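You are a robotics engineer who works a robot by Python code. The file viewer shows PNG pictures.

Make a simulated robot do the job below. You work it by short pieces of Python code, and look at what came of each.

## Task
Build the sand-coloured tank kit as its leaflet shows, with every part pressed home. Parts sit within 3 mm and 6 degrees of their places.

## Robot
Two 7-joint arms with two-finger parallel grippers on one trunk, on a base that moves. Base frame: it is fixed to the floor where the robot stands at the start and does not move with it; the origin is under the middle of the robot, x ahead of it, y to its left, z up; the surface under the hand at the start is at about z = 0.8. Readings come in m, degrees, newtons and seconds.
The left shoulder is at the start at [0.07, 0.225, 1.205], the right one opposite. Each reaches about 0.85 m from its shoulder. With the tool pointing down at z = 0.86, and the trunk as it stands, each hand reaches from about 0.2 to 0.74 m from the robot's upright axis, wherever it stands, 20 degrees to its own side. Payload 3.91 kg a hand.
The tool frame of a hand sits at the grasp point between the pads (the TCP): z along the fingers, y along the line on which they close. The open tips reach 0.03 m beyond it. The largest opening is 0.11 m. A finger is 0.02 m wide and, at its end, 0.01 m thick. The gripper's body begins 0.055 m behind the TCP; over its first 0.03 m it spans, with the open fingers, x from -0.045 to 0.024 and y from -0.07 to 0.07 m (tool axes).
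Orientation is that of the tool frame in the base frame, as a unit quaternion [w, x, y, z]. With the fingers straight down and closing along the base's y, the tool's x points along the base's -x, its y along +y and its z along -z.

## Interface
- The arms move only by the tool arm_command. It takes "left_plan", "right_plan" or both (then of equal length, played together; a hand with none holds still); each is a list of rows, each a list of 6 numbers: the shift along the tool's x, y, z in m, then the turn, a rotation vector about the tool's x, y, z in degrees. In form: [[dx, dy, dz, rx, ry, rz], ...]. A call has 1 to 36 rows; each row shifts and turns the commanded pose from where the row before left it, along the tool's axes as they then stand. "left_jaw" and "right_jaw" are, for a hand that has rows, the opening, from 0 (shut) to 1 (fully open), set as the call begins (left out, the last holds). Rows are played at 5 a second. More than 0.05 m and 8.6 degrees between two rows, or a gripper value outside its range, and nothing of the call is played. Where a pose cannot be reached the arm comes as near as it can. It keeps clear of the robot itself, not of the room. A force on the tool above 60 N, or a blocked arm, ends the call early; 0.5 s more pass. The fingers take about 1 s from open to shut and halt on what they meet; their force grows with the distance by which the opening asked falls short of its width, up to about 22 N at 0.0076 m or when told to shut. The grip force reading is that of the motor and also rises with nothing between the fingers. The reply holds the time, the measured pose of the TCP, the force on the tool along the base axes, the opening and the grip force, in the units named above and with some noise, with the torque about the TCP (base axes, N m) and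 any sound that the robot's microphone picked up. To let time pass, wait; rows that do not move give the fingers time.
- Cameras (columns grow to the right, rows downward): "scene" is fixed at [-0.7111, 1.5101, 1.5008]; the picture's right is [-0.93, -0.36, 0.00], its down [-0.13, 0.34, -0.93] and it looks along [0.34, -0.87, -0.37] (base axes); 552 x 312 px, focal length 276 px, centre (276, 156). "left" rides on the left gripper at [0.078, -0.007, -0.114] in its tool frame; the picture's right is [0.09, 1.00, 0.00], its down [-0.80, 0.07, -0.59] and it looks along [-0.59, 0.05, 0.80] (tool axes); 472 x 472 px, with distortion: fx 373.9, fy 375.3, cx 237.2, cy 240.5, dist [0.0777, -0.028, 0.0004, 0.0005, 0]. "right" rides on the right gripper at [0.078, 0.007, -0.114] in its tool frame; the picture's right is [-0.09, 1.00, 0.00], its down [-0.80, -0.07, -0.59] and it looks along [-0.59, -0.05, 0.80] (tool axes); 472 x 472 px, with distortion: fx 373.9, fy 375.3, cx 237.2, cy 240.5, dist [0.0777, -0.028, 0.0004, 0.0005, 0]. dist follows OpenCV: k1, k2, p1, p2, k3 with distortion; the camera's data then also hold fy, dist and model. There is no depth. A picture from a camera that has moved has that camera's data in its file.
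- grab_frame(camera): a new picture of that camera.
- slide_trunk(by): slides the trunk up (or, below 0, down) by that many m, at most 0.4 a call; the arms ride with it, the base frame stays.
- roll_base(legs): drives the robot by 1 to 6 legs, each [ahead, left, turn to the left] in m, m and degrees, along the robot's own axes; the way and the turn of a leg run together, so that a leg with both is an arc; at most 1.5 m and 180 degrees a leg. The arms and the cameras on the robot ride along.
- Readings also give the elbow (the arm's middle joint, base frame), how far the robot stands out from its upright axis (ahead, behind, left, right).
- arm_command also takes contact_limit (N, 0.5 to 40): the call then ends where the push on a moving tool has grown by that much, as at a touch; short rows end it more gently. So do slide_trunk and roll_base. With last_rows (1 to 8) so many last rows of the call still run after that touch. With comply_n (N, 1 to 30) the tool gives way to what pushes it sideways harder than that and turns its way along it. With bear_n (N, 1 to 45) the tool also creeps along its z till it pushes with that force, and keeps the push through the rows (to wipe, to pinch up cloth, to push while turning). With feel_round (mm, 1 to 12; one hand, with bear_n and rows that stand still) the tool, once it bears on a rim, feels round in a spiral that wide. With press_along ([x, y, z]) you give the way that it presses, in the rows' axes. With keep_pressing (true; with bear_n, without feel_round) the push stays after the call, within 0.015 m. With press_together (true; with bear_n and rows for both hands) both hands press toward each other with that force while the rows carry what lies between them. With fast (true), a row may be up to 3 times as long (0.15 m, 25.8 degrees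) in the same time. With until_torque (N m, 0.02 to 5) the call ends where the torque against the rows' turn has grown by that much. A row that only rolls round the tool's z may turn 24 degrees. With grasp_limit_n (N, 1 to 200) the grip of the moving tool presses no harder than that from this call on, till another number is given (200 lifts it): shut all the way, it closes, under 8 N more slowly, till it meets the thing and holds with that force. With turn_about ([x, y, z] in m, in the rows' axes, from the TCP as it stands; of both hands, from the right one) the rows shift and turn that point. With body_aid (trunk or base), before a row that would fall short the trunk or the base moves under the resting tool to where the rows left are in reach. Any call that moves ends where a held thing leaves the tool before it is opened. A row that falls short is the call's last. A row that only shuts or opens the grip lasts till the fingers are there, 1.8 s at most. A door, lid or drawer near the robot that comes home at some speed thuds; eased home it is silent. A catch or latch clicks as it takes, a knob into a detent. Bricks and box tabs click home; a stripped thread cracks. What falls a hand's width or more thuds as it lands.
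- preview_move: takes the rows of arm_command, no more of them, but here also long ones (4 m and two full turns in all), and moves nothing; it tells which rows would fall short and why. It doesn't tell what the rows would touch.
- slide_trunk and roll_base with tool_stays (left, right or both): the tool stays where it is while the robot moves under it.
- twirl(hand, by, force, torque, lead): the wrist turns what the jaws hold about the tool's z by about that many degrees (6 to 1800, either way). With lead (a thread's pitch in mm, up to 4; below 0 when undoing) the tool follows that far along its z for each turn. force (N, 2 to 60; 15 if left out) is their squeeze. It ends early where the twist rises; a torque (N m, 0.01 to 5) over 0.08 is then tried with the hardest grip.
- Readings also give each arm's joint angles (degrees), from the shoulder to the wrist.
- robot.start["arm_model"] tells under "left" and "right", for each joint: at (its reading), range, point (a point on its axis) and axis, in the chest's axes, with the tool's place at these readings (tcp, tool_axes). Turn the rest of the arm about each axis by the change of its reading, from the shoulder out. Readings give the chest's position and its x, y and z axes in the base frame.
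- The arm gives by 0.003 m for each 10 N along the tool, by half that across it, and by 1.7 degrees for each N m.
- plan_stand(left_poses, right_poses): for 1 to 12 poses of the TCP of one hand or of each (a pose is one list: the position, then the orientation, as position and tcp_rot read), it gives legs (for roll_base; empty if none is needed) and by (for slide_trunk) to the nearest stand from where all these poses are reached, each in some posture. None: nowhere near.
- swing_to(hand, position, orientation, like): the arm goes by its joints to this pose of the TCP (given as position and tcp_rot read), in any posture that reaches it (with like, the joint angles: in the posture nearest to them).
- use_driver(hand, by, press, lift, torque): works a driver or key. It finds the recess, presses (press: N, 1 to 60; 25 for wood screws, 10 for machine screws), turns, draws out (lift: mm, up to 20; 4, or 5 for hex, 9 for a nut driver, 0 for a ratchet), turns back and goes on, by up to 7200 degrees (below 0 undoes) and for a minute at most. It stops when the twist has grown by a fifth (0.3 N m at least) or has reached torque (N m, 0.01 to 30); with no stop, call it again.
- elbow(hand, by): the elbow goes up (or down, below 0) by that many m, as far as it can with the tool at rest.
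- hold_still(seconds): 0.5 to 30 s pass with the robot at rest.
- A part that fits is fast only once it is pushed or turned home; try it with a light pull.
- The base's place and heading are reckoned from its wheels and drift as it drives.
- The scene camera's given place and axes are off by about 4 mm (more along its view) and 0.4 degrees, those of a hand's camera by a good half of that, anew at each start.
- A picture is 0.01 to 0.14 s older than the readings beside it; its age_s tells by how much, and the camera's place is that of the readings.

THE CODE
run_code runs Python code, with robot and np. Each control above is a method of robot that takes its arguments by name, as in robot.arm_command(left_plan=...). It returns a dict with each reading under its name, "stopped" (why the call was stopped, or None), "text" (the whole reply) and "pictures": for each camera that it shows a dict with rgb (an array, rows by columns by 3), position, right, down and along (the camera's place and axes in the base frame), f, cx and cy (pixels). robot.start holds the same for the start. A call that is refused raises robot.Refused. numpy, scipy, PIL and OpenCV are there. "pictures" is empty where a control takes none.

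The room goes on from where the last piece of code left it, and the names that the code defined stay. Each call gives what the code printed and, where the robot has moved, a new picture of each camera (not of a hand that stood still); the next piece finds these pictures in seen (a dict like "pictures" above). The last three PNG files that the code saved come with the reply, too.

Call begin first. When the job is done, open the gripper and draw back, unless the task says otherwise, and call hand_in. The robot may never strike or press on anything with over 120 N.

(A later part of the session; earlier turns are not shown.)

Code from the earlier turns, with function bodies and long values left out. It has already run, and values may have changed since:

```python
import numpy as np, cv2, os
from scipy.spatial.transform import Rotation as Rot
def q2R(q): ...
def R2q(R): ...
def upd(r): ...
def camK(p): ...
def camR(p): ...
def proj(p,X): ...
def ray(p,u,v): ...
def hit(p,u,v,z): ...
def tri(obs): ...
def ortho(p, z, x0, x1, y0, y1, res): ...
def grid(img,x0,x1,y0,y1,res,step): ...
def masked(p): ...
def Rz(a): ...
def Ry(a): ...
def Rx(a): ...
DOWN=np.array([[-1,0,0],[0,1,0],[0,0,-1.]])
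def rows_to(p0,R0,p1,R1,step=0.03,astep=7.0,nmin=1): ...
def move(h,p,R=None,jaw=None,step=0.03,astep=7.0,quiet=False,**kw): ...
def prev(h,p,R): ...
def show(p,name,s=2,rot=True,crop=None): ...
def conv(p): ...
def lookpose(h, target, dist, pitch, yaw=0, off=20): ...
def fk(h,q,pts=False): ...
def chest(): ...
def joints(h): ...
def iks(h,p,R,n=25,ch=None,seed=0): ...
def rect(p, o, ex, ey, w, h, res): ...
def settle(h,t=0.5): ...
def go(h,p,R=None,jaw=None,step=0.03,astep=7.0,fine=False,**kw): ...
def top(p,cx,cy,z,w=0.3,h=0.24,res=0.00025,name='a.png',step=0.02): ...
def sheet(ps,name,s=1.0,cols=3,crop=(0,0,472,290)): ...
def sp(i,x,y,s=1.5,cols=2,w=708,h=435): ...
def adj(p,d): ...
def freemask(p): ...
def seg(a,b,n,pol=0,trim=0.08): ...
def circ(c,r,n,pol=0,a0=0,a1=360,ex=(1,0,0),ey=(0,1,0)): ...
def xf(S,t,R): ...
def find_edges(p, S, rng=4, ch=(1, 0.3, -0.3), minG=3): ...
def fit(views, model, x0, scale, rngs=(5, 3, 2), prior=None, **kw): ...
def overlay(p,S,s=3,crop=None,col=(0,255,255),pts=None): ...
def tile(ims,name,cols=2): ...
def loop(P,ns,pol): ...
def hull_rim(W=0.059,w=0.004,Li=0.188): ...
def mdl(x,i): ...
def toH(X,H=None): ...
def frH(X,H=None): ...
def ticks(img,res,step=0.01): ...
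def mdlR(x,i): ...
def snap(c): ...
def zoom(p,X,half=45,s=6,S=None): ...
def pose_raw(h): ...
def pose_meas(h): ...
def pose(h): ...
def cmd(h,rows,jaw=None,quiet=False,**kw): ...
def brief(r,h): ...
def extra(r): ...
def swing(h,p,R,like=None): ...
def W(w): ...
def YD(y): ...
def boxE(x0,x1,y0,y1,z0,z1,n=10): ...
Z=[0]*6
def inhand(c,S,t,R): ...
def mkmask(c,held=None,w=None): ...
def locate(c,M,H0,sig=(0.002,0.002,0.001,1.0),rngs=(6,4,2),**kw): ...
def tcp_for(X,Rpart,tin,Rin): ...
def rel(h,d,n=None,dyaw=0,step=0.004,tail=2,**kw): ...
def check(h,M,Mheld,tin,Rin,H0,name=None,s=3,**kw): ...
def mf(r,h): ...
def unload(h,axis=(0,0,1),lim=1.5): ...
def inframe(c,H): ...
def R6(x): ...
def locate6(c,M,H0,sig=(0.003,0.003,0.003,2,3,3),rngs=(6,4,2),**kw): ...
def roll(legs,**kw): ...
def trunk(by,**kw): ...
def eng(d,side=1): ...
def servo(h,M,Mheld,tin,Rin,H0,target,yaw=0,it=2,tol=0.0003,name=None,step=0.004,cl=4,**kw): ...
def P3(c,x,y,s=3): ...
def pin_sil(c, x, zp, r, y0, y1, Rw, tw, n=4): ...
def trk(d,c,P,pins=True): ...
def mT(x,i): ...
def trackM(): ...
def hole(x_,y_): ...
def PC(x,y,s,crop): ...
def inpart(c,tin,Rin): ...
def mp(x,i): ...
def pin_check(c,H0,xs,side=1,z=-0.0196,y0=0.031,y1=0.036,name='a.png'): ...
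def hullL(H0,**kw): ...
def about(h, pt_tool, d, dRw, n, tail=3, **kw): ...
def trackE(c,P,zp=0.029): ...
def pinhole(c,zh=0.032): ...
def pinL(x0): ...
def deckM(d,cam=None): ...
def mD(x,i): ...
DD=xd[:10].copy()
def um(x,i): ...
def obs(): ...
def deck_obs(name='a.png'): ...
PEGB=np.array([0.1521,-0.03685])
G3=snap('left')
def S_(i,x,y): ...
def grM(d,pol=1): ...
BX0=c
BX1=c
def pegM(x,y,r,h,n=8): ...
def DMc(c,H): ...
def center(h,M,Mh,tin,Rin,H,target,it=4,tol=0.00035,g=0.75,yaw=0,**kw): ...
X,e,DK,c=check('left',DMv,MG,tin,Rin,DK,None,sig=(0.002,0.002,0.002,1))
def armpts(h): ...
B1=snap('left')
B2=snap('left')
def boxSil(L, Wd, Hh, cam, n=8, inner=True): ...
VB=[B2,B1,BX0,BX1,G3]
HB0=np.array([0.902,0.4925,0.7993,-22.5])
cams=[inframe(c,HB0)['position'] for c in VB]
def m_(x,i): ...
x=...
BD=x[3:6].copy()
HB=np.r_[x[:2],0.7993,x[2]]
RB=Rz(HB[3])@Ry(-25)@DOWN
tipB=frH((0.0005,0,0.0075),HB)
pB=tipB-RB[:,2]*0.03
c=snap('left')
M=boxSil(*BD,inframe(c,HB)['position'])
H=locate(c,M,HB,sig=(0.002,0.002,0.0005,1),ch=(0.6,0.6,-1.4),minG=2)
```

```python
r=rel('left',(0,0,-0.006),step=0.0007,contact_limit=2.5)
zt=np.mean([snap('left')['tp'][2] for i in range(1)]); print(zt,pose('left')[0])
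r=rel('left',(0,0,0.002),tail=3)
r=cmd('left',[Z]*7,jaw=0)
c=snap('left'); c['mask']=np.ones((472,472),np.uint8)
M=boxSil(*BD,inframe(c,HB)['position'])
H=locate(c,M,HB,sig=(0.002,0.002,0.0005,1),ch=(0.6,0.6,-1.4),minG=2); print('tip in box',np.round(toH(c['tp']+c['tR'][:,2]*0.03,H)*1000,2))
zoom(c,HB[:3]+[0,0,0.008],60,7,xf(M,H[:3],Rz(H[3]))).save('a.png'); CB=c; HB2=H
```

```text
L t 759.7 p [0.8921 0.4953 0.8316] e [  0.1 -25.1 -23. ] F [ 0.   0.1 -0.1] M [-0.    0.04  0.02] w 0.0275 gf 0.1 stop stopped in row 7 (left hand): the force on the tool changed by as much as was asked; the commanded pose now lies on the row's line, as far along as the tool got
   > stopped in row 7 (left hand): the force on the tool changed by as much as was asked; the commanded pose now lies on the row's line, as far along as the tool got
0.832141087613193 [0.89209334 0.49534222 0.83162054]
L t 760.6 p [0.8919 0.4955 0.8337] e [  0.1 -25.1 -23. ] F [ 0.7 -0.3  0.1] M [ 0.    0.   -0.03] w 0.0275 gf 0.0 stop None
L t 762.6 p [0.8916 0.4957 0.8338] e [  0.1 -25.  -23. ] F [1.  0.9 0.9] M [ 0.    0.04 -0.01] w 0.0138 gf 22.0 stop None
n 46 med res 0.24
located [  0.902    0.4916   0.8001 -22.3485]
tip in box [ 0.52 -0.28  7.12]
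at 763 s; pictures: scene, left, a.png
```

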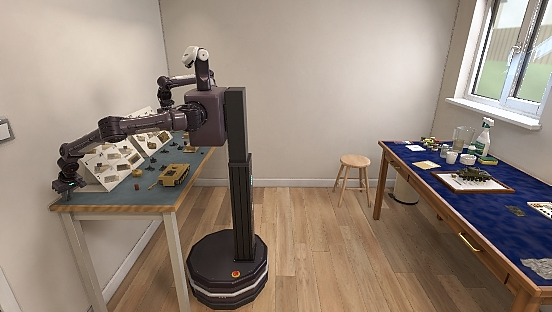

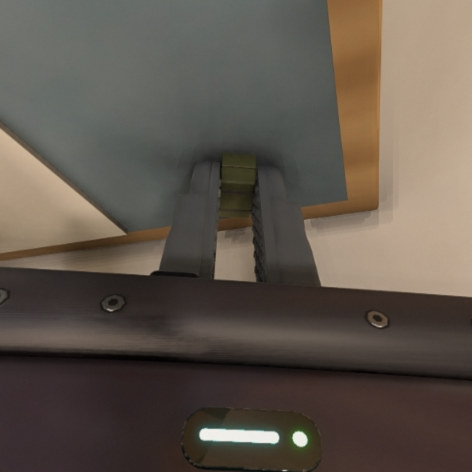

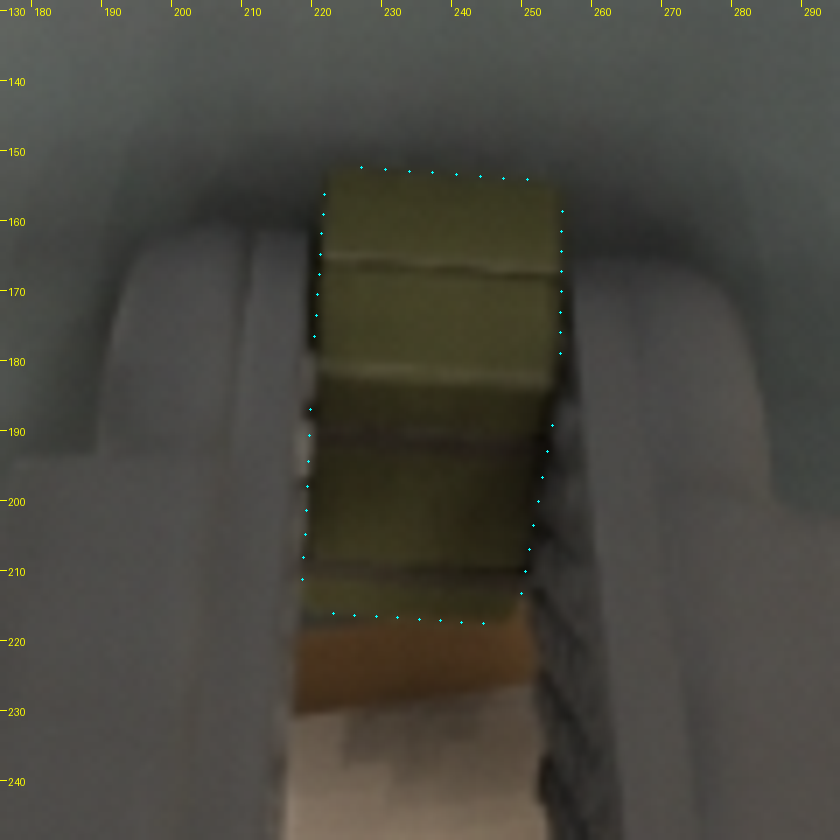

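```python
Hb=HB2.copy(); Hb[3]=-22.9
Hb[:3]+=Rz(Hb[3])@np.array([-0.0006,0,0.0005])
tin=CB['tR'].T@(Hb[:3]-CB['tp']); Rin=CB['tR'].T@Rz(Hb[3]); print(np.round(tin*1000,2),Rot.from_matrix(Rin).as_euler('xyz',degrees=True))
r=rel('left',(-0.012,0.006,0.03),step=0.006,contact_limit=8)
r=go('left',np.array([0.78,0.53,0.96]),RB,step=0.02)
r=roll([[-0.165,0,0]])
pp,RR=tcp_for(frH(np.r_[PEGB,DD[3]+0.035],DK),Rz(DK[3]),tin,Rin); print(pp)
r=go('left',np.array([0.52,0.42,0.98]),RR,step=0.02)
r=go('left',np.r_[pp[:2],0.97],RR,step=0.02)
r=go('left',pp,RR,step=0.01,contact_limit=6)
MB=boxE(-BD[0]/2,BD[0]/2,-BD[1]/2,BD[1]/2,0,BD[2],5)
c=snap('left'); DMv=DMc(c,DK)
X,e,DK,c=check('left',DMv,MB,tin,Rin,DK,'a.png',sig=(0.005,0.005,0.001,1),rngs=(12,8,4,2))
```

```text
[ 3.82  0.26 35.52] [179.9551769  -25.01849501 179.92099473]
L t 764.8 p [0.8791 0.5014 0.8641] e [  0.1 -25.  -23. ] F [ 1.  -0.3 -0.2] M [-0.   -0.03  0.03] w 0.0138 gf 22.2 stop None
L t 767.0 p [0.7811 0.5307 0.9603] e [  0.1 -24.9 -22.9] F [ 0.5 -0.2  1.2] M [ 0.01  0.02 -0.02] w 0.0138 gf 22.0 stop None
base [0.03  0.242 0.   ] -0.10000000000000142 None
[0.41037246 0.23151222 0.93713638]
L t 771.0 p [0.5226 0.4203 0.978 ] e [ -0.1 -24.9 -90.1] F [-0.1  0.7  0. ] M [ 0.01  0.02 -0.02] w 0.0138 gf 21.9 stop None
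L t 774.0 p [0.4091 0.2298 0.9707] e [ -0.1 -25.3 -90.4] F [ 0.4 -0.1 -0.5] M [-0.01  0.   -0.03] w 0.0138 gf 22.0 stop None
L t 776.0 p [0.4113 0.2314 0.9371] e [  0.3 -24.8 -90.6] F [-0.4  0.7  0.1] M [0.02 0.   0.01] w 0.0138 gf 22.0 stop None
n 64 med res 0.54
located [  0.4484   0.3743   0.8495 -90.6191]
part in frame [154.29 -34.31  54.08] [0.26 0.36 0.04]
at 776 s; pictures: scene, right, left, a.png
```

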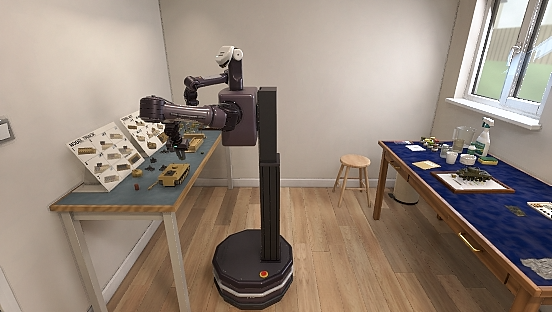

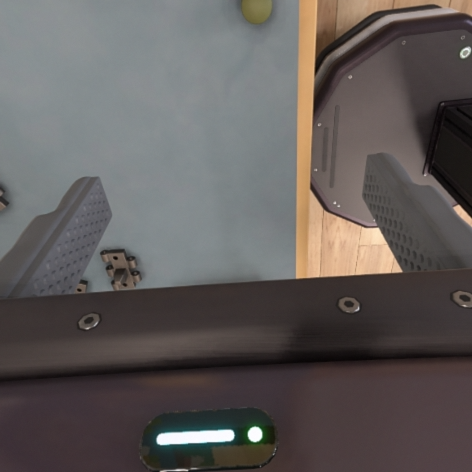

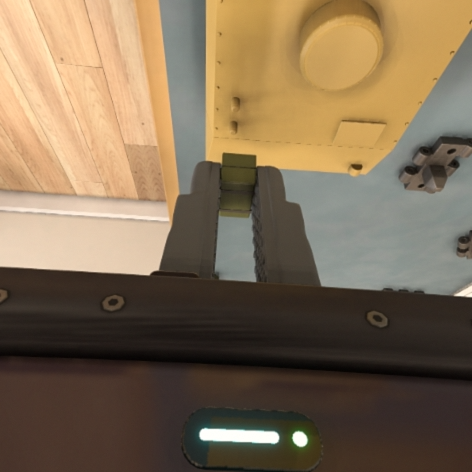

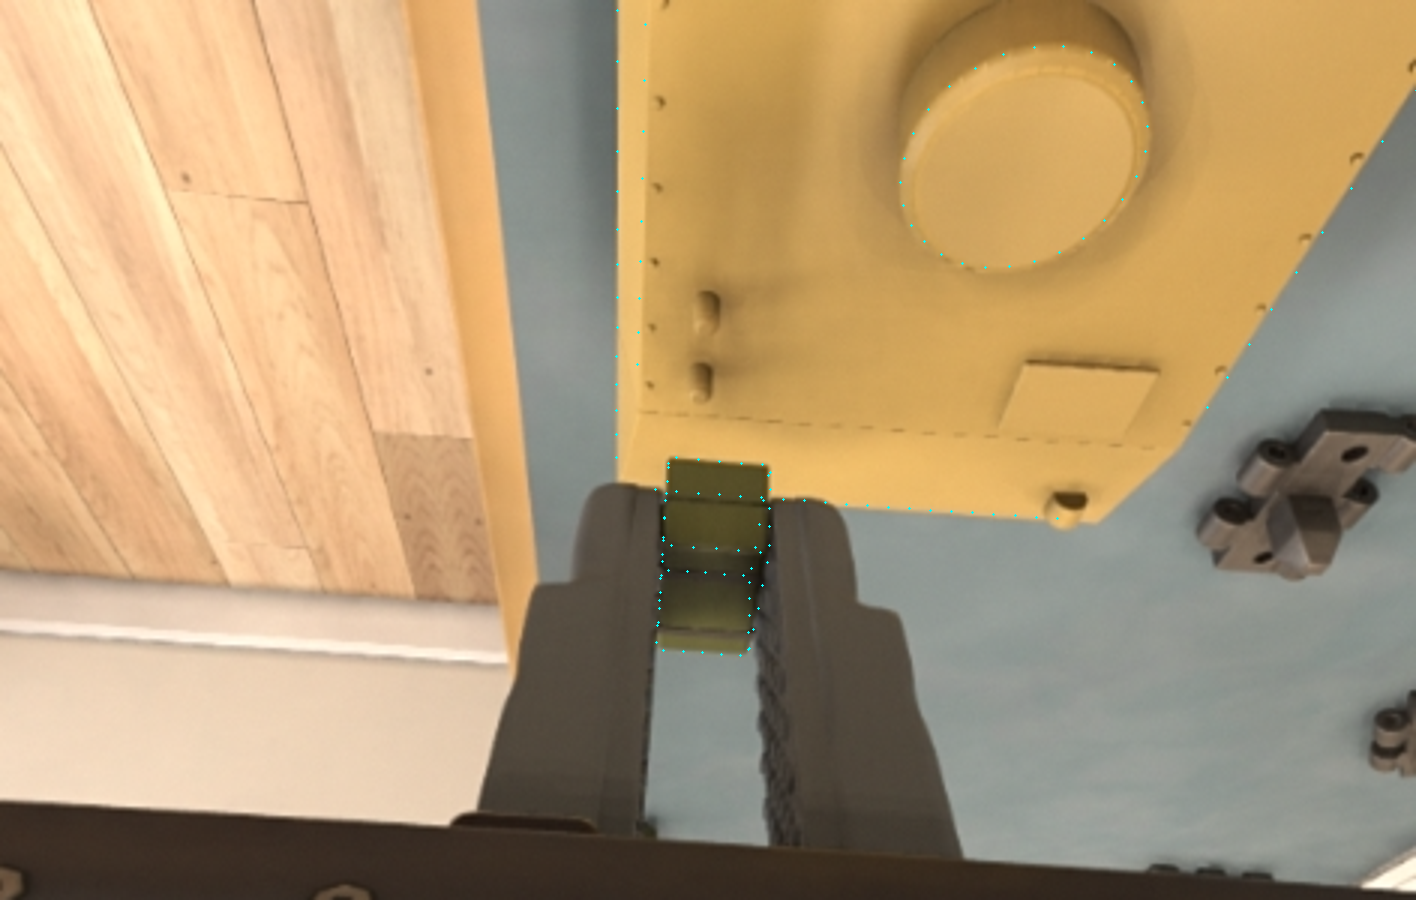

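```python
def DMc(c,H,boss=True,opening=False):
    cam=inframe(c,H)['position']; Ld,Wb,Wt,Hd,o0,o1,Wo,bx,br,bh=DD
    S=[seg((Ld,-Wb/2,0.0005),(Ld,Wb/2,0.0005),20,1),seg((0.0008,Wt/2,Hd),(0.0008,-Wt/2,Hd),16,1)]
    if boss: S.append(circ((bx,0,Hd+bh),br,28,0))
    for s in (-1,1):
        vis=s*cam[1]>0.06-cam[2]*0.25
        if vis: S.append(seg((0,s*Wb/2,0),(Ld,s*Wb/2,0),36,-s,0.04))
        S.append(seg((0,s*Wt/2,Hd),(0.165,s*Wt/2,Hd),30,0 if vis else -s,0.04))
    return np.vstack(S)
PG=np.vstack([circ((x_,PEGB[1],DD[3]+z_),0.0022,8) for x_ in (0.1451,0.1591) for z_ in (0,0.005)])
DMv=DMc(c,DK)
X,e,DK,c=check('left',DMv,MB,tin,Rin,DK,None,sig=(0.003,0.003,0.002,1),rngs=(5,3,2))
o1=overlay(c,np.vstack([xf(np.vstack([DMv,PG]),DK[:3],Rz(DK[3]))]),4,(170,0,420,220))
X,e,DK,c=center('left',DMv,MB,tin,Rin,DK,np.r_[PEGB,DD[3]+0.016],it=2,sig=(0.003,0.003,0.002,1),rngs=(5,3,2))
o2=overlay(c,np.vstack([xf(np.vstack([DMv,PG]),DK[:3],Rz(DK[3]))]),4,(170,0,420,220))
tile([o1,o2],'a.png',1)
```

```text
n 77 med res 0.64
located [  0.4491   0.3739   0.8489 -90.8373]
part in frame [154.04 -34.44  54.71] [0.26 0.36 0.25]
n 77 med res 0.67
located [  0.4491   0.3739   0.8489 -90.8388]
part in frame [154.05 -34.44  54.71] [0.26 0.36 0.26]
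L t 778.1 p [0.4096 0.2332 0.9189] e [  0.3 -24.8 -90.7] F [ 0.4 -0.9  0.4] M [-0.   -0.01  0.03] w 0.0138 gf 22.5 stop None
n 75 med res 0.7
located [  0.4496   0.3734   0.8489 -90.9307]
part in frame [152.63 -36.92  36.9 ] [0.15 0.31 0.37]
L t 779.1 p [0.41   0.2334 0.9191] e [  0.4 -24.7 -90.8] F [-0.5 -1.1  0.1] M [ 0.02 -0.01  0.02] w 0.0138 gf 22.0 stop None
n 75 med res 0.68
located [  0.4498   0.3733   0.8489 -91.0013]
part in frame [152.52 -36.81  36.99] [0.16 0.31 0.46]
at 779 s; pictures: scene, left, a.png
```

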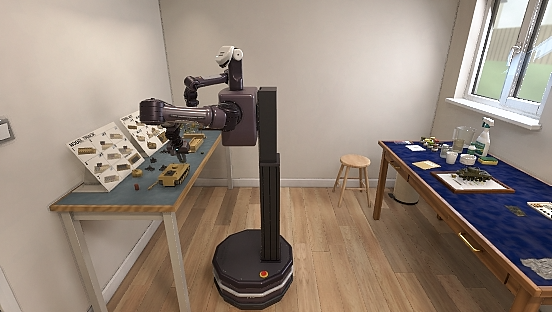

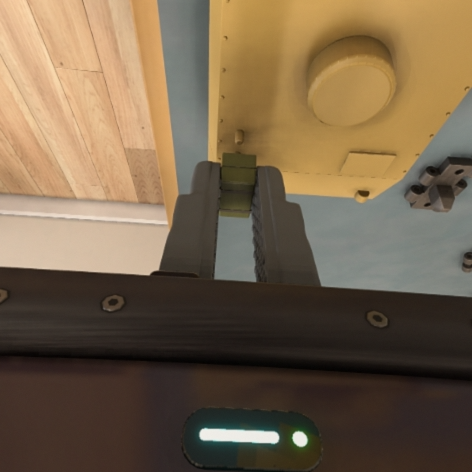

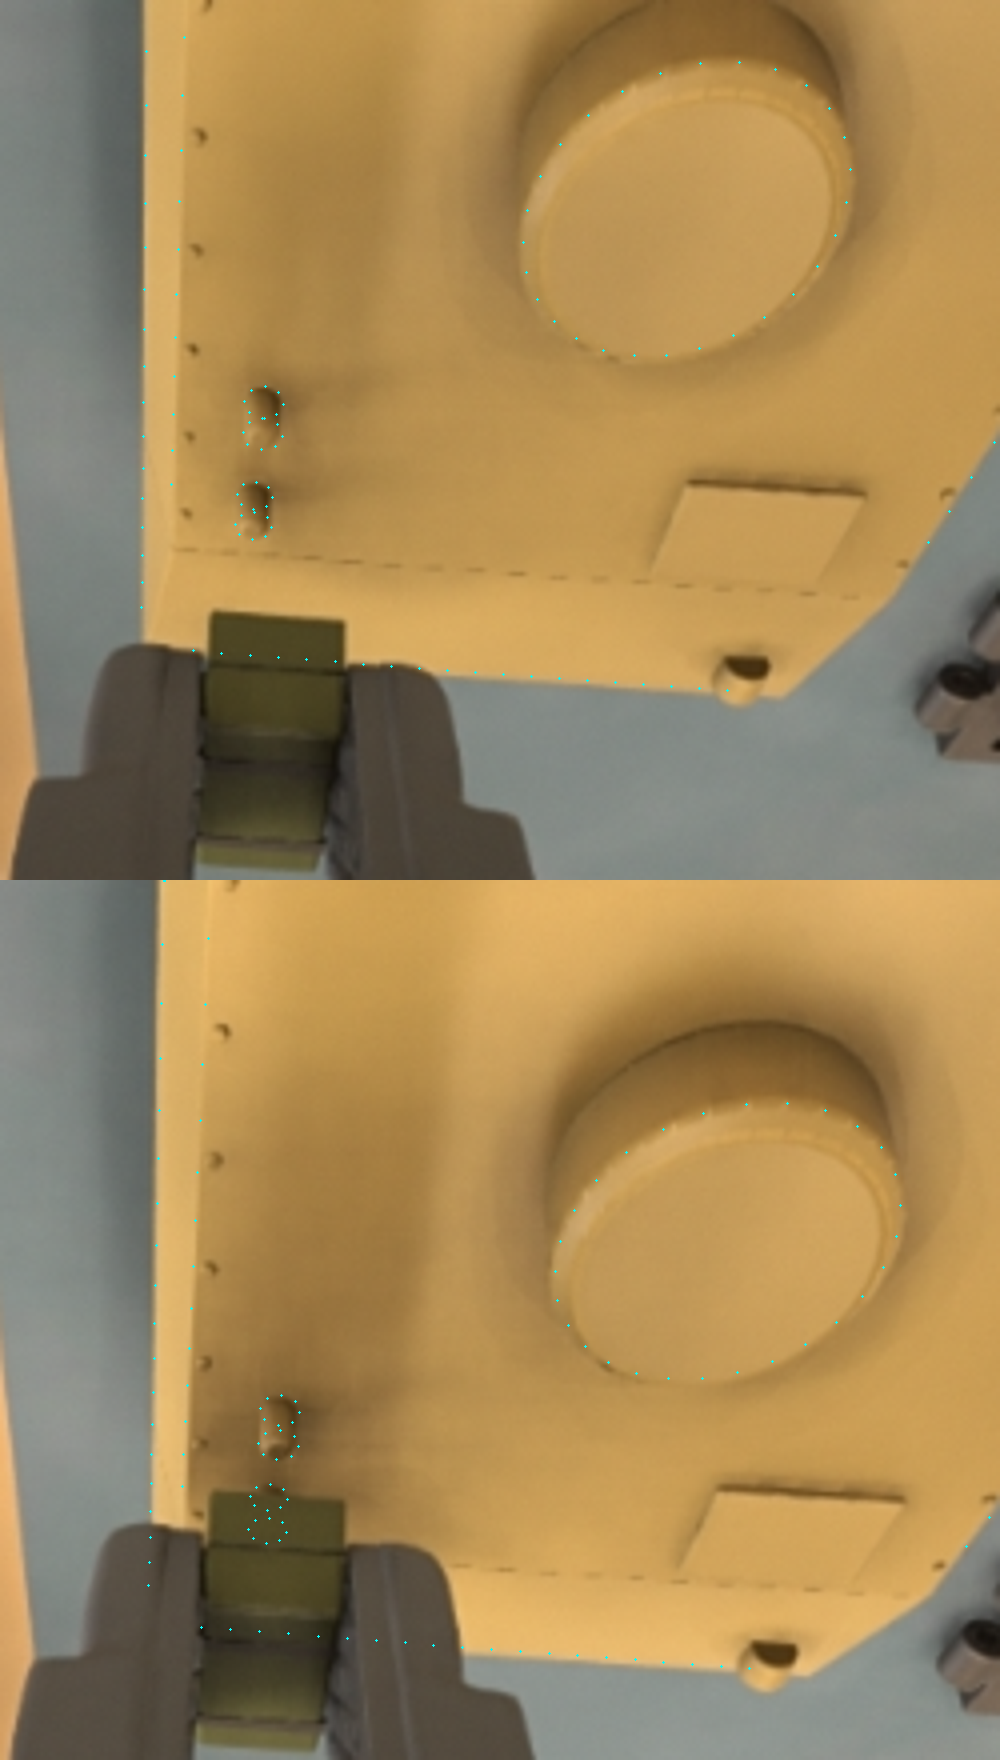

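```python
X,e,DK,c=center('left',DMv,MB,tin,Rin,DK,np.r_[PEGB,DD[3]+0.009],it=3,yaw=0.4,sig=(0.002,0.002,0.002,1),rngs=(5,3,2))
o1=overlay(c,np.vstack([xf(np.vstack([DMv,PG]),DK[:3],Rz(DK[3]))]),6,(170,100,320,220))
r=rel('left',(0,0,-0.010),step=0.001,contact_limit=3)
X,e,DK,c=check('left',DMv,MB,tin,Rin,DK,None,sig=(0.002,0.002,0.002,1),rngs=(5,3,2))
o2=overlay(c,np.vstack([xf(np.vstack([DMv,PG]),DK[:3],Rz(DK[3]))]),6,(170,100,320,220))
tile([o1,o2],'a.png',1)
```

```text
n 74 med res 0.68
located [  0.4496   0.3734   0.8489 -90.9307]
part in frame [152.5  -36.79  36.97] [0.16 0.31 0.39]
L t 780.5 p [0.4099 0.2341 0.9109] e [  0.4 -24.7 -90.8] F [0.1 0.4 1. ] M [ 0.   -0.02  0.  ] w 0.0138 gf 21.5 stop None
n 69 med res 0.59
located [  0.4493   0.3736   0.8485 -91.0848]
part in frame [151.18 -37.09  28.19] [0.26 0.27 0.43]
L t 781.5 p [0.4099 0.2331 0.9119] e [  0.4 -24.7 -90.8] F [ 0.6  0.7 -0.2] M [ 0.03 -0.02  0.01] w 0.0138 gf 22.0 stop None
n 70 med res 0.72
located [  0.4484   0.3729   0.8496 -90.7417]
part in frame [152.66 -37.09  28.88] [0.2  0.26 0.28]
L t 782.5 p [0.4098 0.2331 0.9118] e [  0.4 -24.7 -90.7] F [0.5 0.5 0.3] M [ 0.02 -0.02  0.01] w 0.0138 gf 21.7 stop None
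n 72 med res 0.58
located [  0.4492   0.3728   0.8495 -91.0294]
part in frame [152.73 -37.08  29.  ] [0.2  0.26 0.58]
L t 785.9 p [0.4097 0.2335 0.9021] e [  0.4 -24.8 -90.7] F [ 0.3 -1.5  1.3] M [-0.07 -0.03  0.01] w 0.0138 gf 21.5 stop None
n 66 med res 0.72
located [  0.448    0.3732   0.8492 -91.0586]
part in frame [151.61 -36.41  20.27] [0.23 0.09 0.52]
at 786 s; pictures: scene, left, a.png
```

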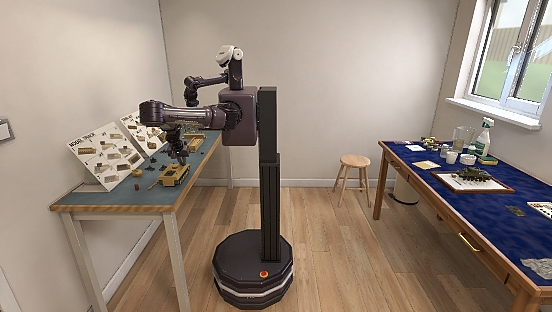

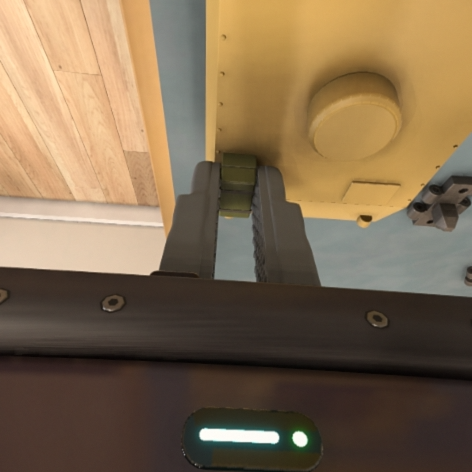

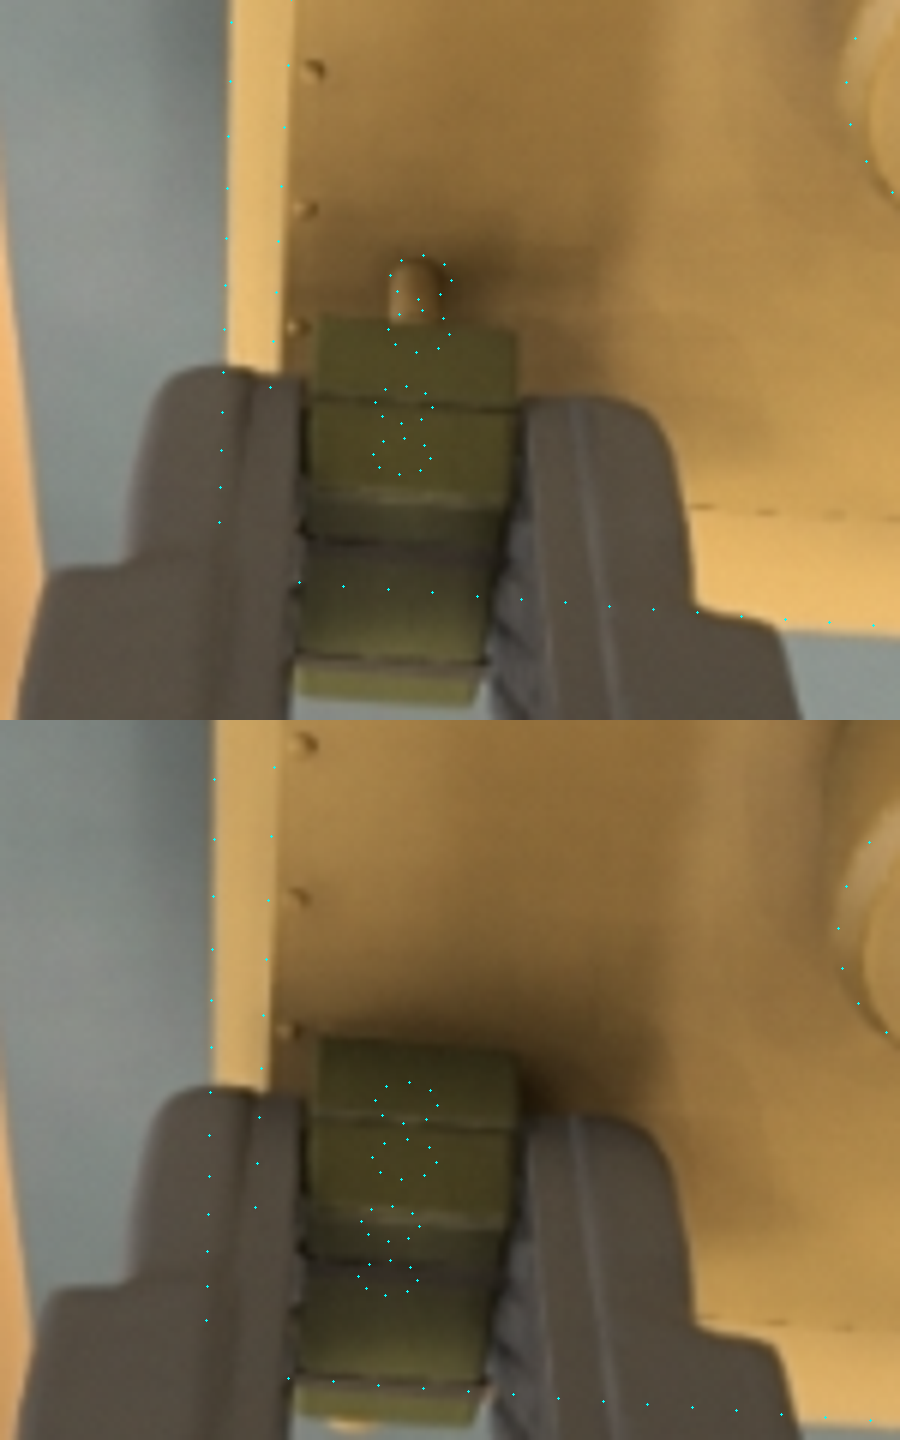

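```python
dn=[float(a) for a in pose('left')[1].T@np.array([0,0,-1.])]
r=cmd('left',[Z]*12,bear_n=12,press_along=dn)
X,e,DK,c=check('left',DMv,MB,tin,Rin,DK,None,sig=(0.002,0.002,0.002,1),rngs=(5,3,2))
r=unload('left')
r=cmd('left',[Z]*5,jaw=W(0.024))
c0=snap('left')
r=rel('left',(0,0.01,0.04),step=0.008,contact_limit=6)
c1=snap('left')
tile([overlay(c0,None,4,(150,60,330,240)),overlay(c1,None,4,(150,20,330,200))],'a.png',2)
```

```text
L t 788.5 p [0.4105 0.2343 0.9024] e [  0.5 -25.  -90.8] F [-1.7  0.8 12.1] M [-0.05  0.05 -0.02] w 0.0138 gf 22.2 stop None
n 65 med res 0.32
located [  0.4488   0.3724   0.8489 -90.5421]
part in frame [150.37 -36.61  20.45] [ 0.33 -0.03 -0.02]
L t 791.3 p [0.4103 0.2346 0.9041] e [  0.3 -24.7 -90.8] F [-1.   0.2  0.2] M [0.01 0.01 0.02] w 0.0138 gf 22.3 stop None
L t 792.9 p [0.4102 0.2346 0.9037] e [  0.3 -24.6 -90.7] F [ 0.1 -0.9 -0.2] M [-0.03  0.02 -0.02] w 0.0235 gf 0.1 stop None
L t 795.1 p [0.4099 0.2447 0.9432] e [  0.3 -24.6 -90.7] F [-0.2 -0.2  0.4] M [ 0.02 -0.02 -0.01] w 0.0235 gf 0.0 stop None
at 795 s; pictures: scene, left, a.png
```

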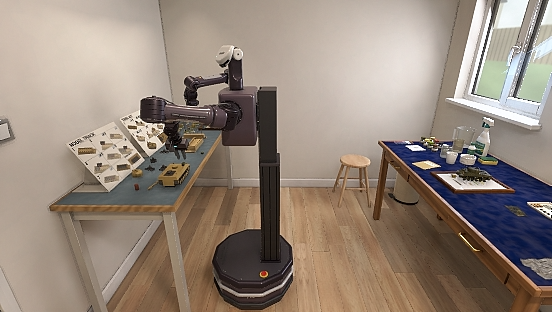

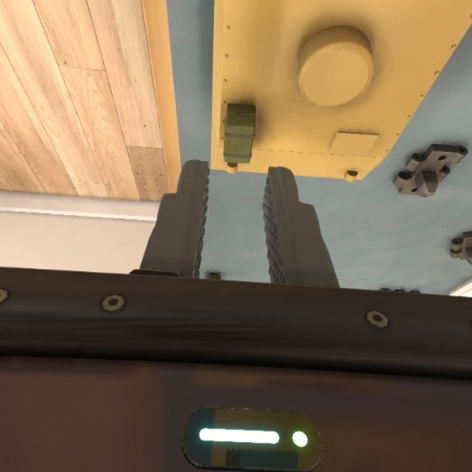

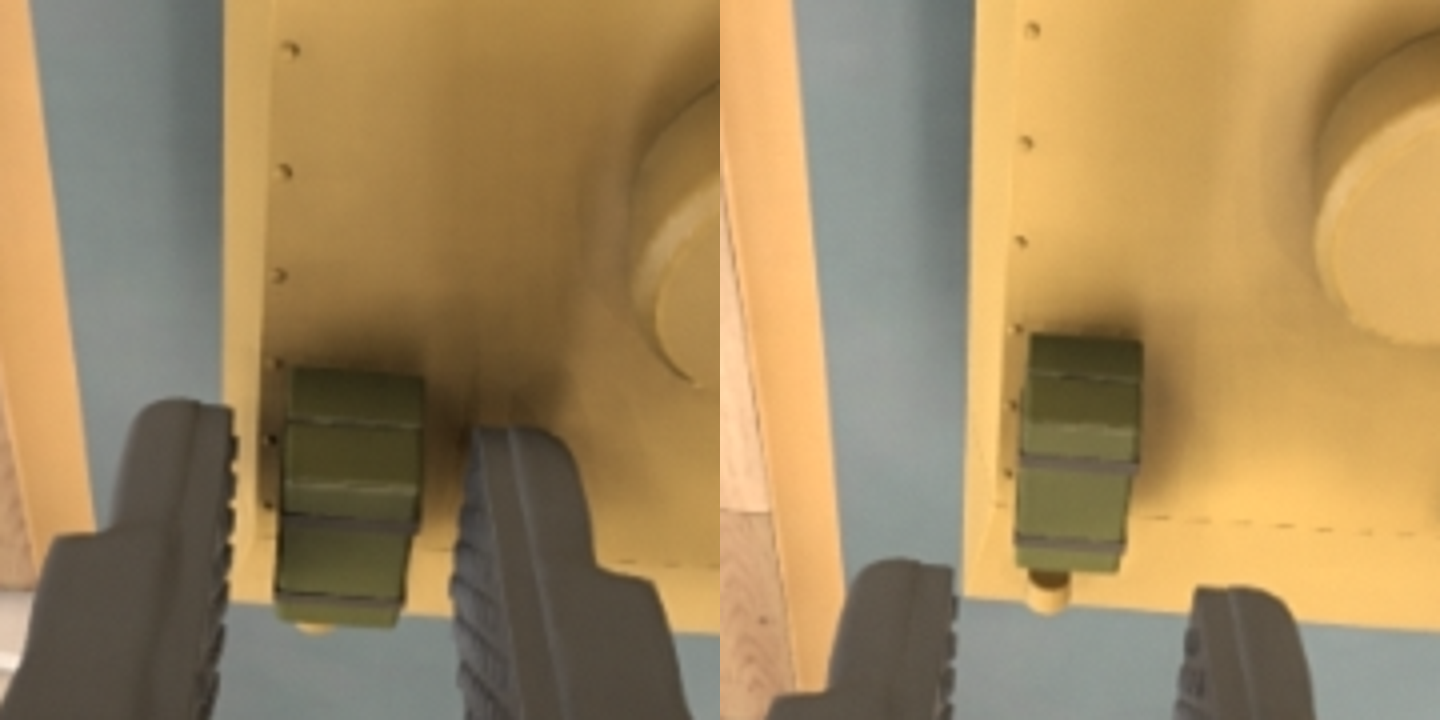

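```python
DK=np.array([0.4483,0.373,0.8488,-90.5])
def touch(h,xy,z0,dz,R,F=4,press=None):
    r=go(h,np.r_[xy,z0],R,step=0.01,contact_limit=5,fine=True)
    if r['stopped']: return None
    r=rel(h,(0,0,-dz),step=0.001,contact_limit=3,quiet=True)
    zs=[]
    for f in [F]+([press,F] if press else []):
        r=cmd(h,[Z]*8,bear_n=f); zs.append(np.mean([pose_meas(h)[0][2]]+[snap(h)['tp'][2]]))
    print('z',np.round(zs,4)); r=rel(h,(0,0,0.012),step=0.004,quiet=True); return zs
bx=frH(np.r_[PEGB,0],DK)
r=go('left',np.r_[bx[:2],0.94],YD(-90.5),jaw=0)
zb=touch('left',bx[:2],0.921,0.012,YD(-90.5),press=14)
r=rel('left',(0,0,0.01))
dk=frH((0.15,0.0,0),DK)
r=go('left',np.r_[dk[:2],0.935],YD(-90.5))
zd=touch('left',dk[:2],0.905,0.010,YD(-90.5))
r=rel('left',(0,0,0.04),step=0.01)
```

```text
L t 796.7 p [0.4102 0.2213 0.9402] e [ -0.1  -0.1 -90.5] F [ 0.3 -0.   0.4] M [-0.01  0.    0.  ] w 0.0 gf 17.4 stop None
L t 798.8 p [0.4103 0.2211 0.9209] e [  0.1  -0.  -90.6] F [ 0.4 -0.8  1.6] M [ 0.04 -0.    0.01] w 0.0 gf 18.2 stop None
L t 803.1 p [0.4113 0.2208 0.9146] e [  0.3   0.  -90.6] F [ 0.4 -0.4  1.6] M [ 0.01  0.05 -0.02] w 0.0 gf 17.9 stop None
L t 805.0 p [0.4099 0.2209 0.9144] e [  0.4  -0.  -90.6] F [-1.4 -0.  10.6] M [-0.01 -0.04  0.02] w 0.0 gf 16.8 stop None
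L t 806.8 p [0.4102 0.2208 0.9147] e [  0.4   0.  -90.6] F [0.3 0.7 4.8] M [ 0.02 -0.04  0.02] w 0.0 gf 16.9 stop None
z [0.9153 0.9145 0.9148]
L t 809.2 p [0.4104 0.2219 0.9345] e [  0.3  -0.  -90.7] F [ 0.1 -0.   0.1] M [ 0.02 -0.01  0.02] w 0.0 gf 17.7 stop None
L t 810.2 p [0.446  0.2208 0.9345] e [ -0.2   0.1 -90.1] F [-0.5  0.5 -0.3] M [-0.01 -0.02  0.02] w 0.0 gf 17.3 stop None
L t 813.5 p [0.4469 0.2232 0.9048] e [ -0.1  -0.1 -90.6] F [ 0.   0.3 -0.4] M [-0.04  0.01  0.  ] w 0.0 gf 17.8 stop None
L t 817.3 p [0.4485 0.2235 0.8996] e [ -0.2  -0.  -90.6] F [0.1 0.3 3.3] M [ 0.03 -0.    0.04] w 0.0 gf 17.3 stop None
z [0.8999]
L t 820.1 p [0.4477 0.2241 0.9496] e [ -0.3  -0.1 -90.6] F [ 0.5  0.8 -0.2] M [ 0.01 -0.03  0.  ] w 0.0 gf 17.0 stop None
at 820 s; pictures: scene, left
```

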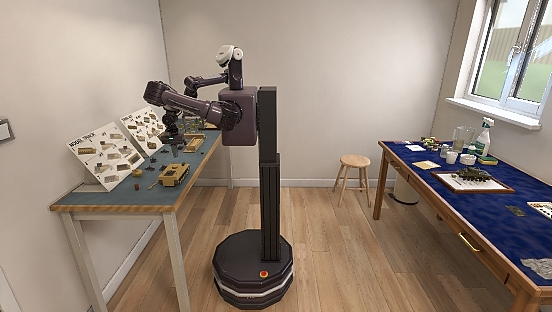

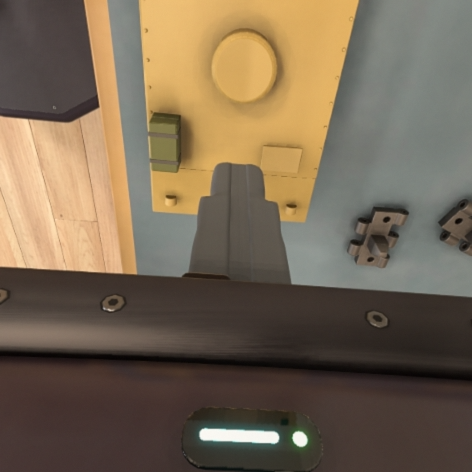

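```python
VS=[]
for tgt,yaw,pitch,dist,off in [((0.59,0.35,0.81),-90,0,0.24,20),((0.60,0.35,0.81),-10,25,0.23,18),((0.60,0.36,0.81),-70,30,0.22,18)]:
    p,R=lookpose('left',tgt,dist,pitch,yaw,off=off)
    print(np.round(p,3))
    r=go('left',np.r_[p[:2],max(p[2],0.95)],R,jaw=1)
    if p[2]<0.95: r=go('left',p,R,contact_limit=6)
    VS.append(snap('left'))
sheet(VS,'a.png',1.5,2)
```

```text
[0.597 0.354 0.922]
L t 822.2 p [0.5975 0.3533 0.9497] e [  0.   -0.1 -90.2] F [0.2 0.5 0.5] M [-0.02  0.02 -0.01] w 0.1101 gf 0.1 stop None
L t 823.8 p [0.5971 0.3543 0.9213] e [ -0.1  -0.  -89.8] F [ 0.2 -0.4  0.2] M [0.   0.01 0.03] w 0.1101 gf 0.1 stop None
[0.564 0.363 0.908]
L t 826.7 p [0.5636 0.3643 0.9508] e [ -0.1 -25.3  -9.7] F [ 0.4 -0.3 -0.6] M [ 0.03 -0.    0.  ] w 0.1101 gf 0.0 stop None
L t 829.0 p [0.5626 0.3644 0.9091] e [ -0.2 -24.8  -9.9] F [-1.4 -0.2  0.7] M [ 0.02 -0.02  0.01] w 0.1101 gf 0.1 stop None
[0.593 0.399 0.897]
L t 831.4 p [0.5937 0.3981 0.9499] e [  0.1 -30.1 -70.3] F [-0.3  0.2 -0.4] M [ 0.01 -0.01  0.  ] w 0.1101 gf 0.1 stop None
L t 834.6 p [0.5938 0.3985 0.8974] e [  0.1 -30.  -70.1] F [-0.2  0.7  0.2] M [-0.02 -0.02 -0.01] w 0.1101 gf 0.1 stop None
at 835 s; pictures: scene, left, a.png
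```

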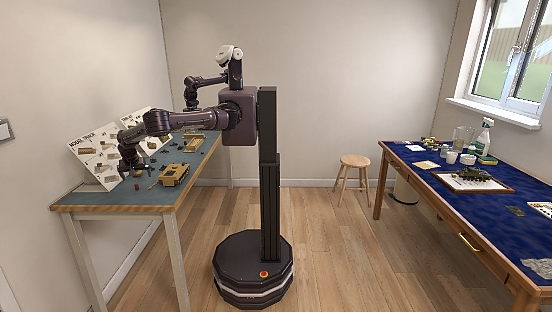

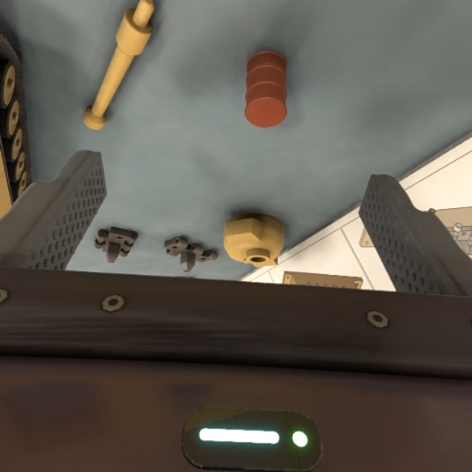

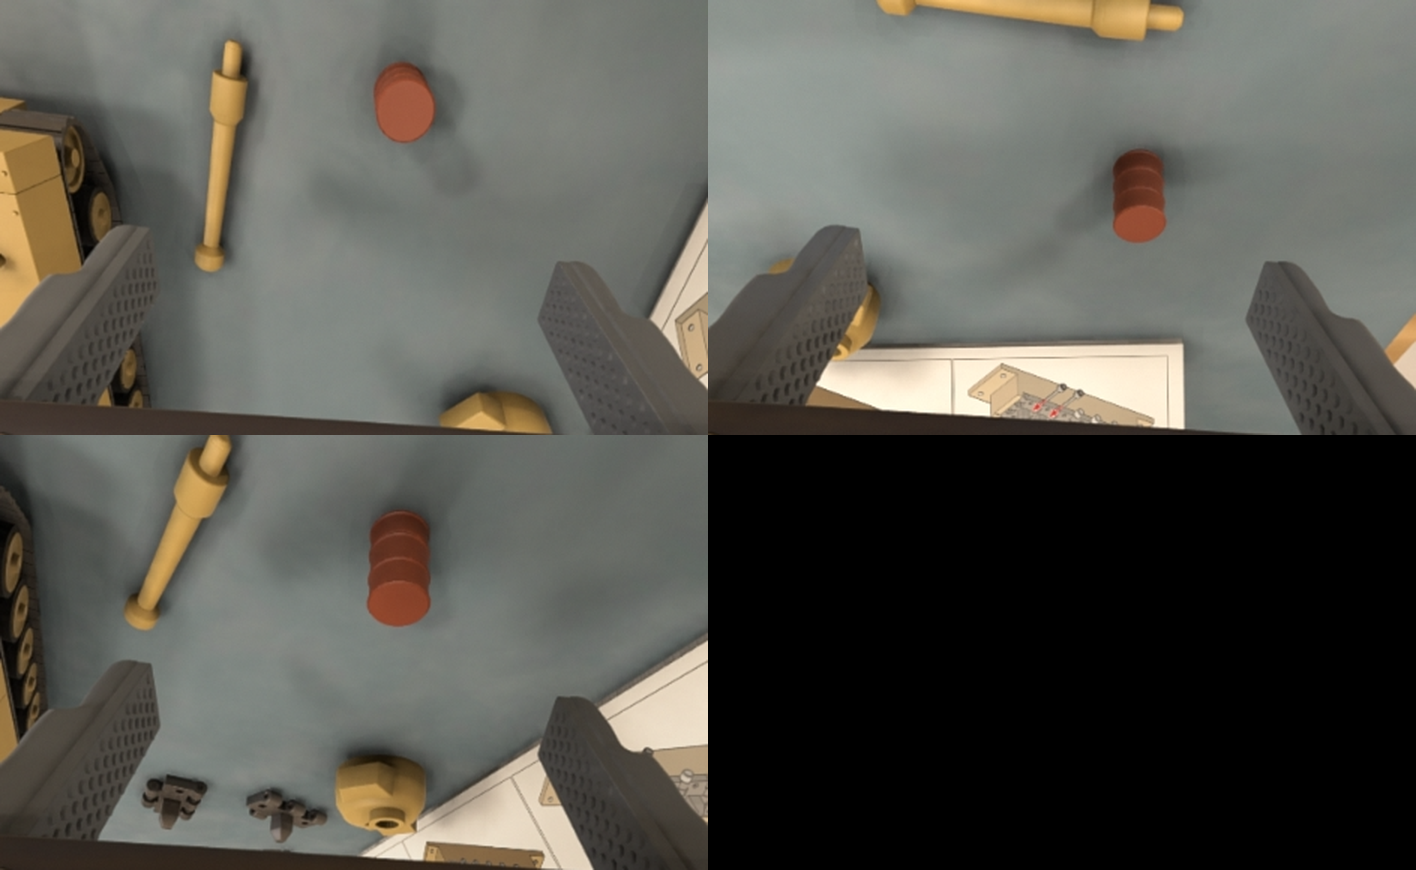

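```python
def cylSil(r,h,cam,n=12,sides=0,z0=0,r2=None):
    a=np.degrees(np.arctan2(cam[1],cam[0])); r2=r2 or r
    S=[circ((0,0,z0),r,n,1,a-75,a+75+150/n),circ((0,0,z0+h),r2,n+6,1,a+180-95,a+180+95+190/(n+6))]
    return np.vstack(S)
X,res=tri([(VS[0],)+sp(0,405,112),(VS[1],)+sp(1,1139,223),(VS[2],)+sp(2,398,604)]); print(X,res)
for c in VS: mkmask(c,w=0.11)
D0=np.r_[X[:2],0.7993,0]
cams=[inframe(c,D0)['position'] for c in VS]
def m_(x,i):
    off=np.r_[0,0,x[4:8]].reshape(3,2)[i]
    return VS[i],xf(cylSil(x[2],x[3],cams[i]),np.r_[x[:2]+off,0.7993],np.eye(3))
x=fit(3,m_,np.r_[X[:2],0.010,X[2]-0.7993,np.zeros(4)],[.001]*8,(6,4,2),prior=lambda x:x[4:]/0.001*0.3,ch=(1.5,-0.8,-0.7),minG=3)
print(np.round(x,4)); DR=x[2:4].copy(); D1=np.r_[x[:2],0.7993]
tile([zoom(c,D1+[0,0,0.015],48,7,m_(x,i)[1]) for i,c in enumerate(VS)],'a.png',2)
```

```text
[0.61158452 0.38658178 0.82900393] [array([-0. , -0.4]), array([-0.2, -0.1]), array([0.1, 0.3])]
n 94 med res 0.11
[ 0.6117  0.3865  0.01    0.0292  0.0012  0.0002  0.0002 -0.0005]
at 835 s; pictures: a.png
```

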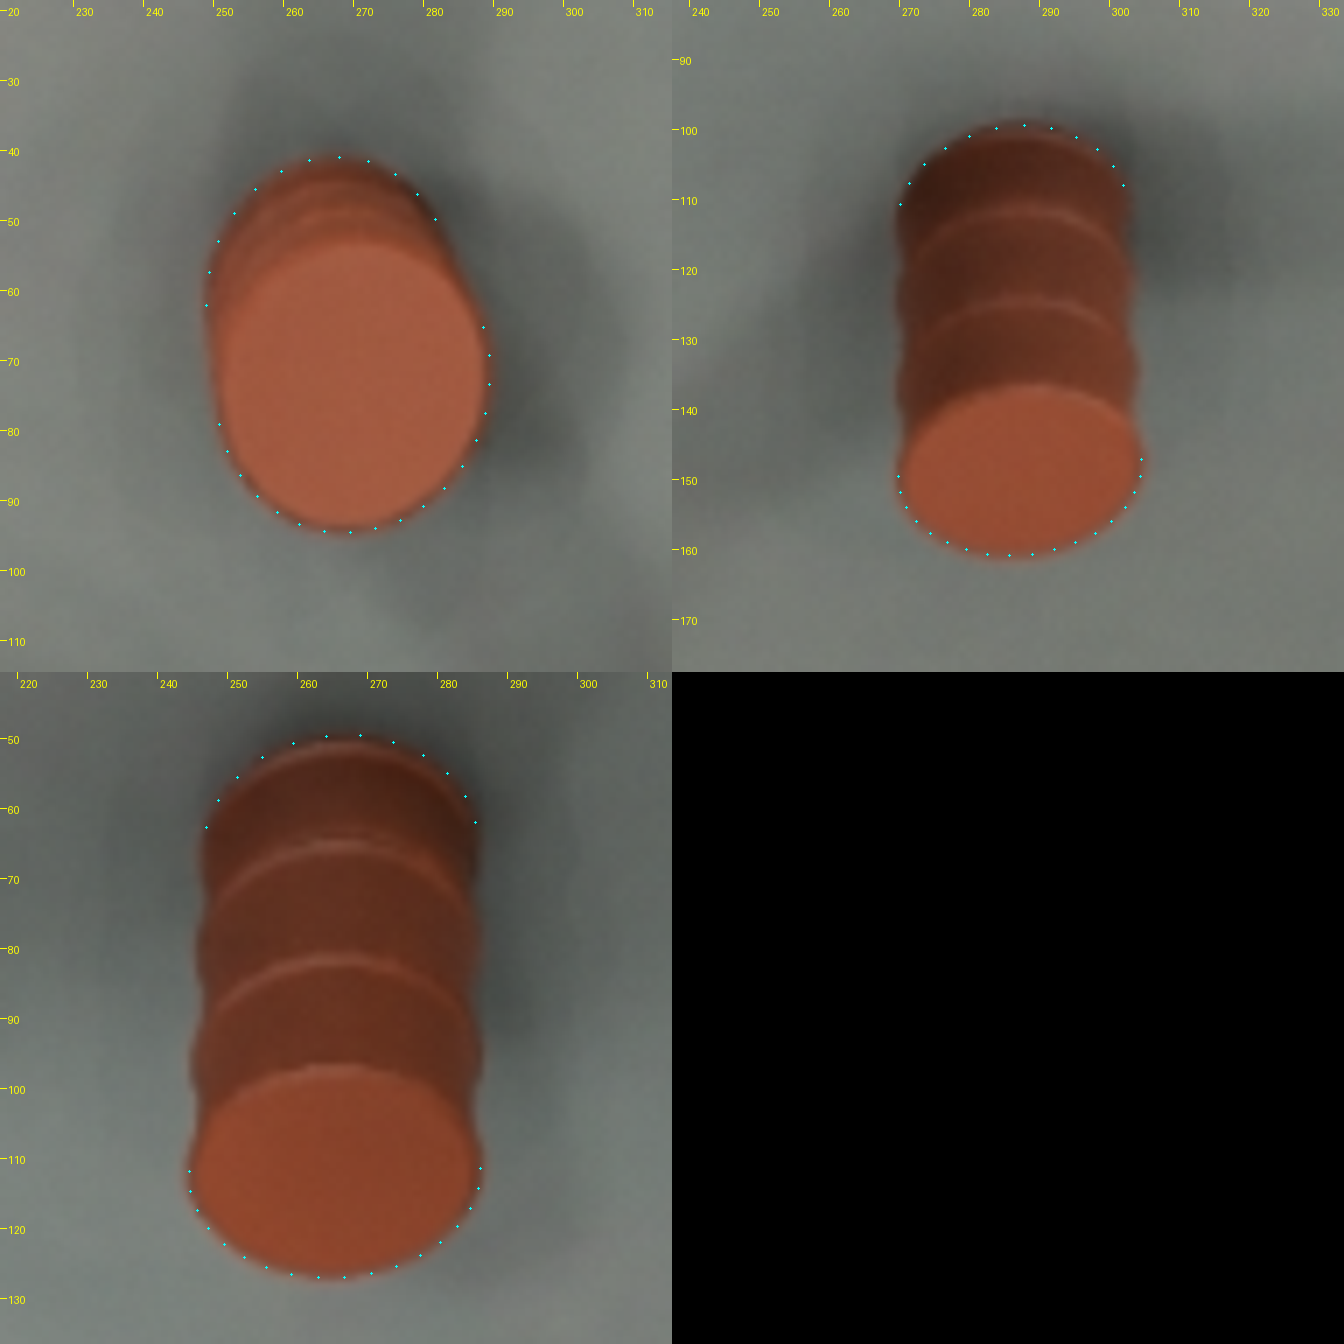

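```python
def pick_drum(h,D1,yaw,zt=0.012):
    r=go(h,np.r_[D1[:2],0.90],YD(yaw),jaw=W(0.04),step=0.02)
    r=go(h,np.r_[D1[:2],0.868],YD(yaw),step=0.01,contact_limit=5,fine=True)
    D=np.r_[D1,0]; zt=0.7993+zt+0.03
    c=snap(h); mkmask(c); D=locate(c,cylSil(*DR,inframe(c,D)['position']),D,sig=(0.003,0.003,0.0005,0.01),rngs=(8,5,2),ch=(1.5,-0.8,-0.7))
    d=D[:3]-c['tp']; print('off',np.round(d*1000,2))
    r=rel(h,(d[0],d[1],-0.004),step=0.003,contact_limit=4)
    r=rel(h,(0,0,zt-pose(h)[0][2]),step=0.004,contact_limit=4)
    c=snap(h); mkmask(c); D=locate(c,cylSil(*DR,inframe(c,D)['position']),D,sig=(0.003,0.003,0.0005,0.01),ch=(1.5,-0.8,-0.7))
    d=D[:3]-c['tp']; print('off',np.round(d*1000,2))
    if np.linalg.norm(d[:2])>0.0006: r=rel(h,(d[0]*.9,d[1]*.9,0),step=0.002,contact_limit=3,tail=3)
    r=cmd(h,[Z]*7,jaw=0)
    c=snap(h); mkmask(c); M=cylSil(*DR,inframe(c,D)['position']); D=locate(c,M,np.r_[D[:2],0.7993,0],sig=(0.003,0.003,0.0003,0.01),ch=(1.5,-0.8,-0.7))
    tin=c['tR'].T@(D[:3]-c['tp']); Rin=c['tR'].T@Rz(yaw); print('tin',np.round(tin*1000,2))
    zoom(c,D[:3]+[0,0,0.015],60,7,xf(M,D[:3],np.eye(3))).save('a.png')
    return tin,Rin
D1[0]=0.6121
tin,Rin=pick_drum('left',D1,-90)
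```

```text
L t 837.3 p [0.6117 0.3864 0.8997] e [ -0.1   0.  -89.9] F [ 0.3 -0.8  0.3] M [ 0.02 -0.01  0.02] w 0.04 gf 0.1 stop None
L t 839.9 p [0.612  0.3867 0.8681] e [ -0.1  -0.  -89.9] F [-0.5 -0.5  0.2] M [-0.01 -0.01  0.02] w 0.04 gf 0.0 stop None
n 34 med res 0.07
located [0.6105 0.386  0.7992 0.    ]
off [ -0.33  -0.45 -69.01]
L t 840.9 p [0.6121 0.3864 0.8643] e [  0.2   0.  -89.8] F [ 0.8  0.4 -0.5] M [ 0.03 -0.01 -0.03] w 0.04 gf 0.1 stop None
L t 842.7 p [0.6119 0.3866 0.8415] e [  0.3   0.1 -89.9] F [-0.1  0.  -0.6] M [ 0.02 -0.01  0.  ] w 0.04 gf 0.2 stop None
n 34 med res 0.07
located [0.6112 0.3866 0.801  0.    ]
off [  0.14  -0.18 -41.66]
L t 844.9 p [0.6119 0.3867 0.8417] e [  0.2   0.1 -89.9] F [ 0.4 -0.1  0.6] M [ 0.   -0.02  0.01] w 0.0175 gf 21.5 stop None
n 19 med res 0.11
located [ 0.6117  0.3863  0.8006 -0.    ]
tin [-0.61  0.17 42.32]
at 845 s; pictures: scene, left, a.png
```

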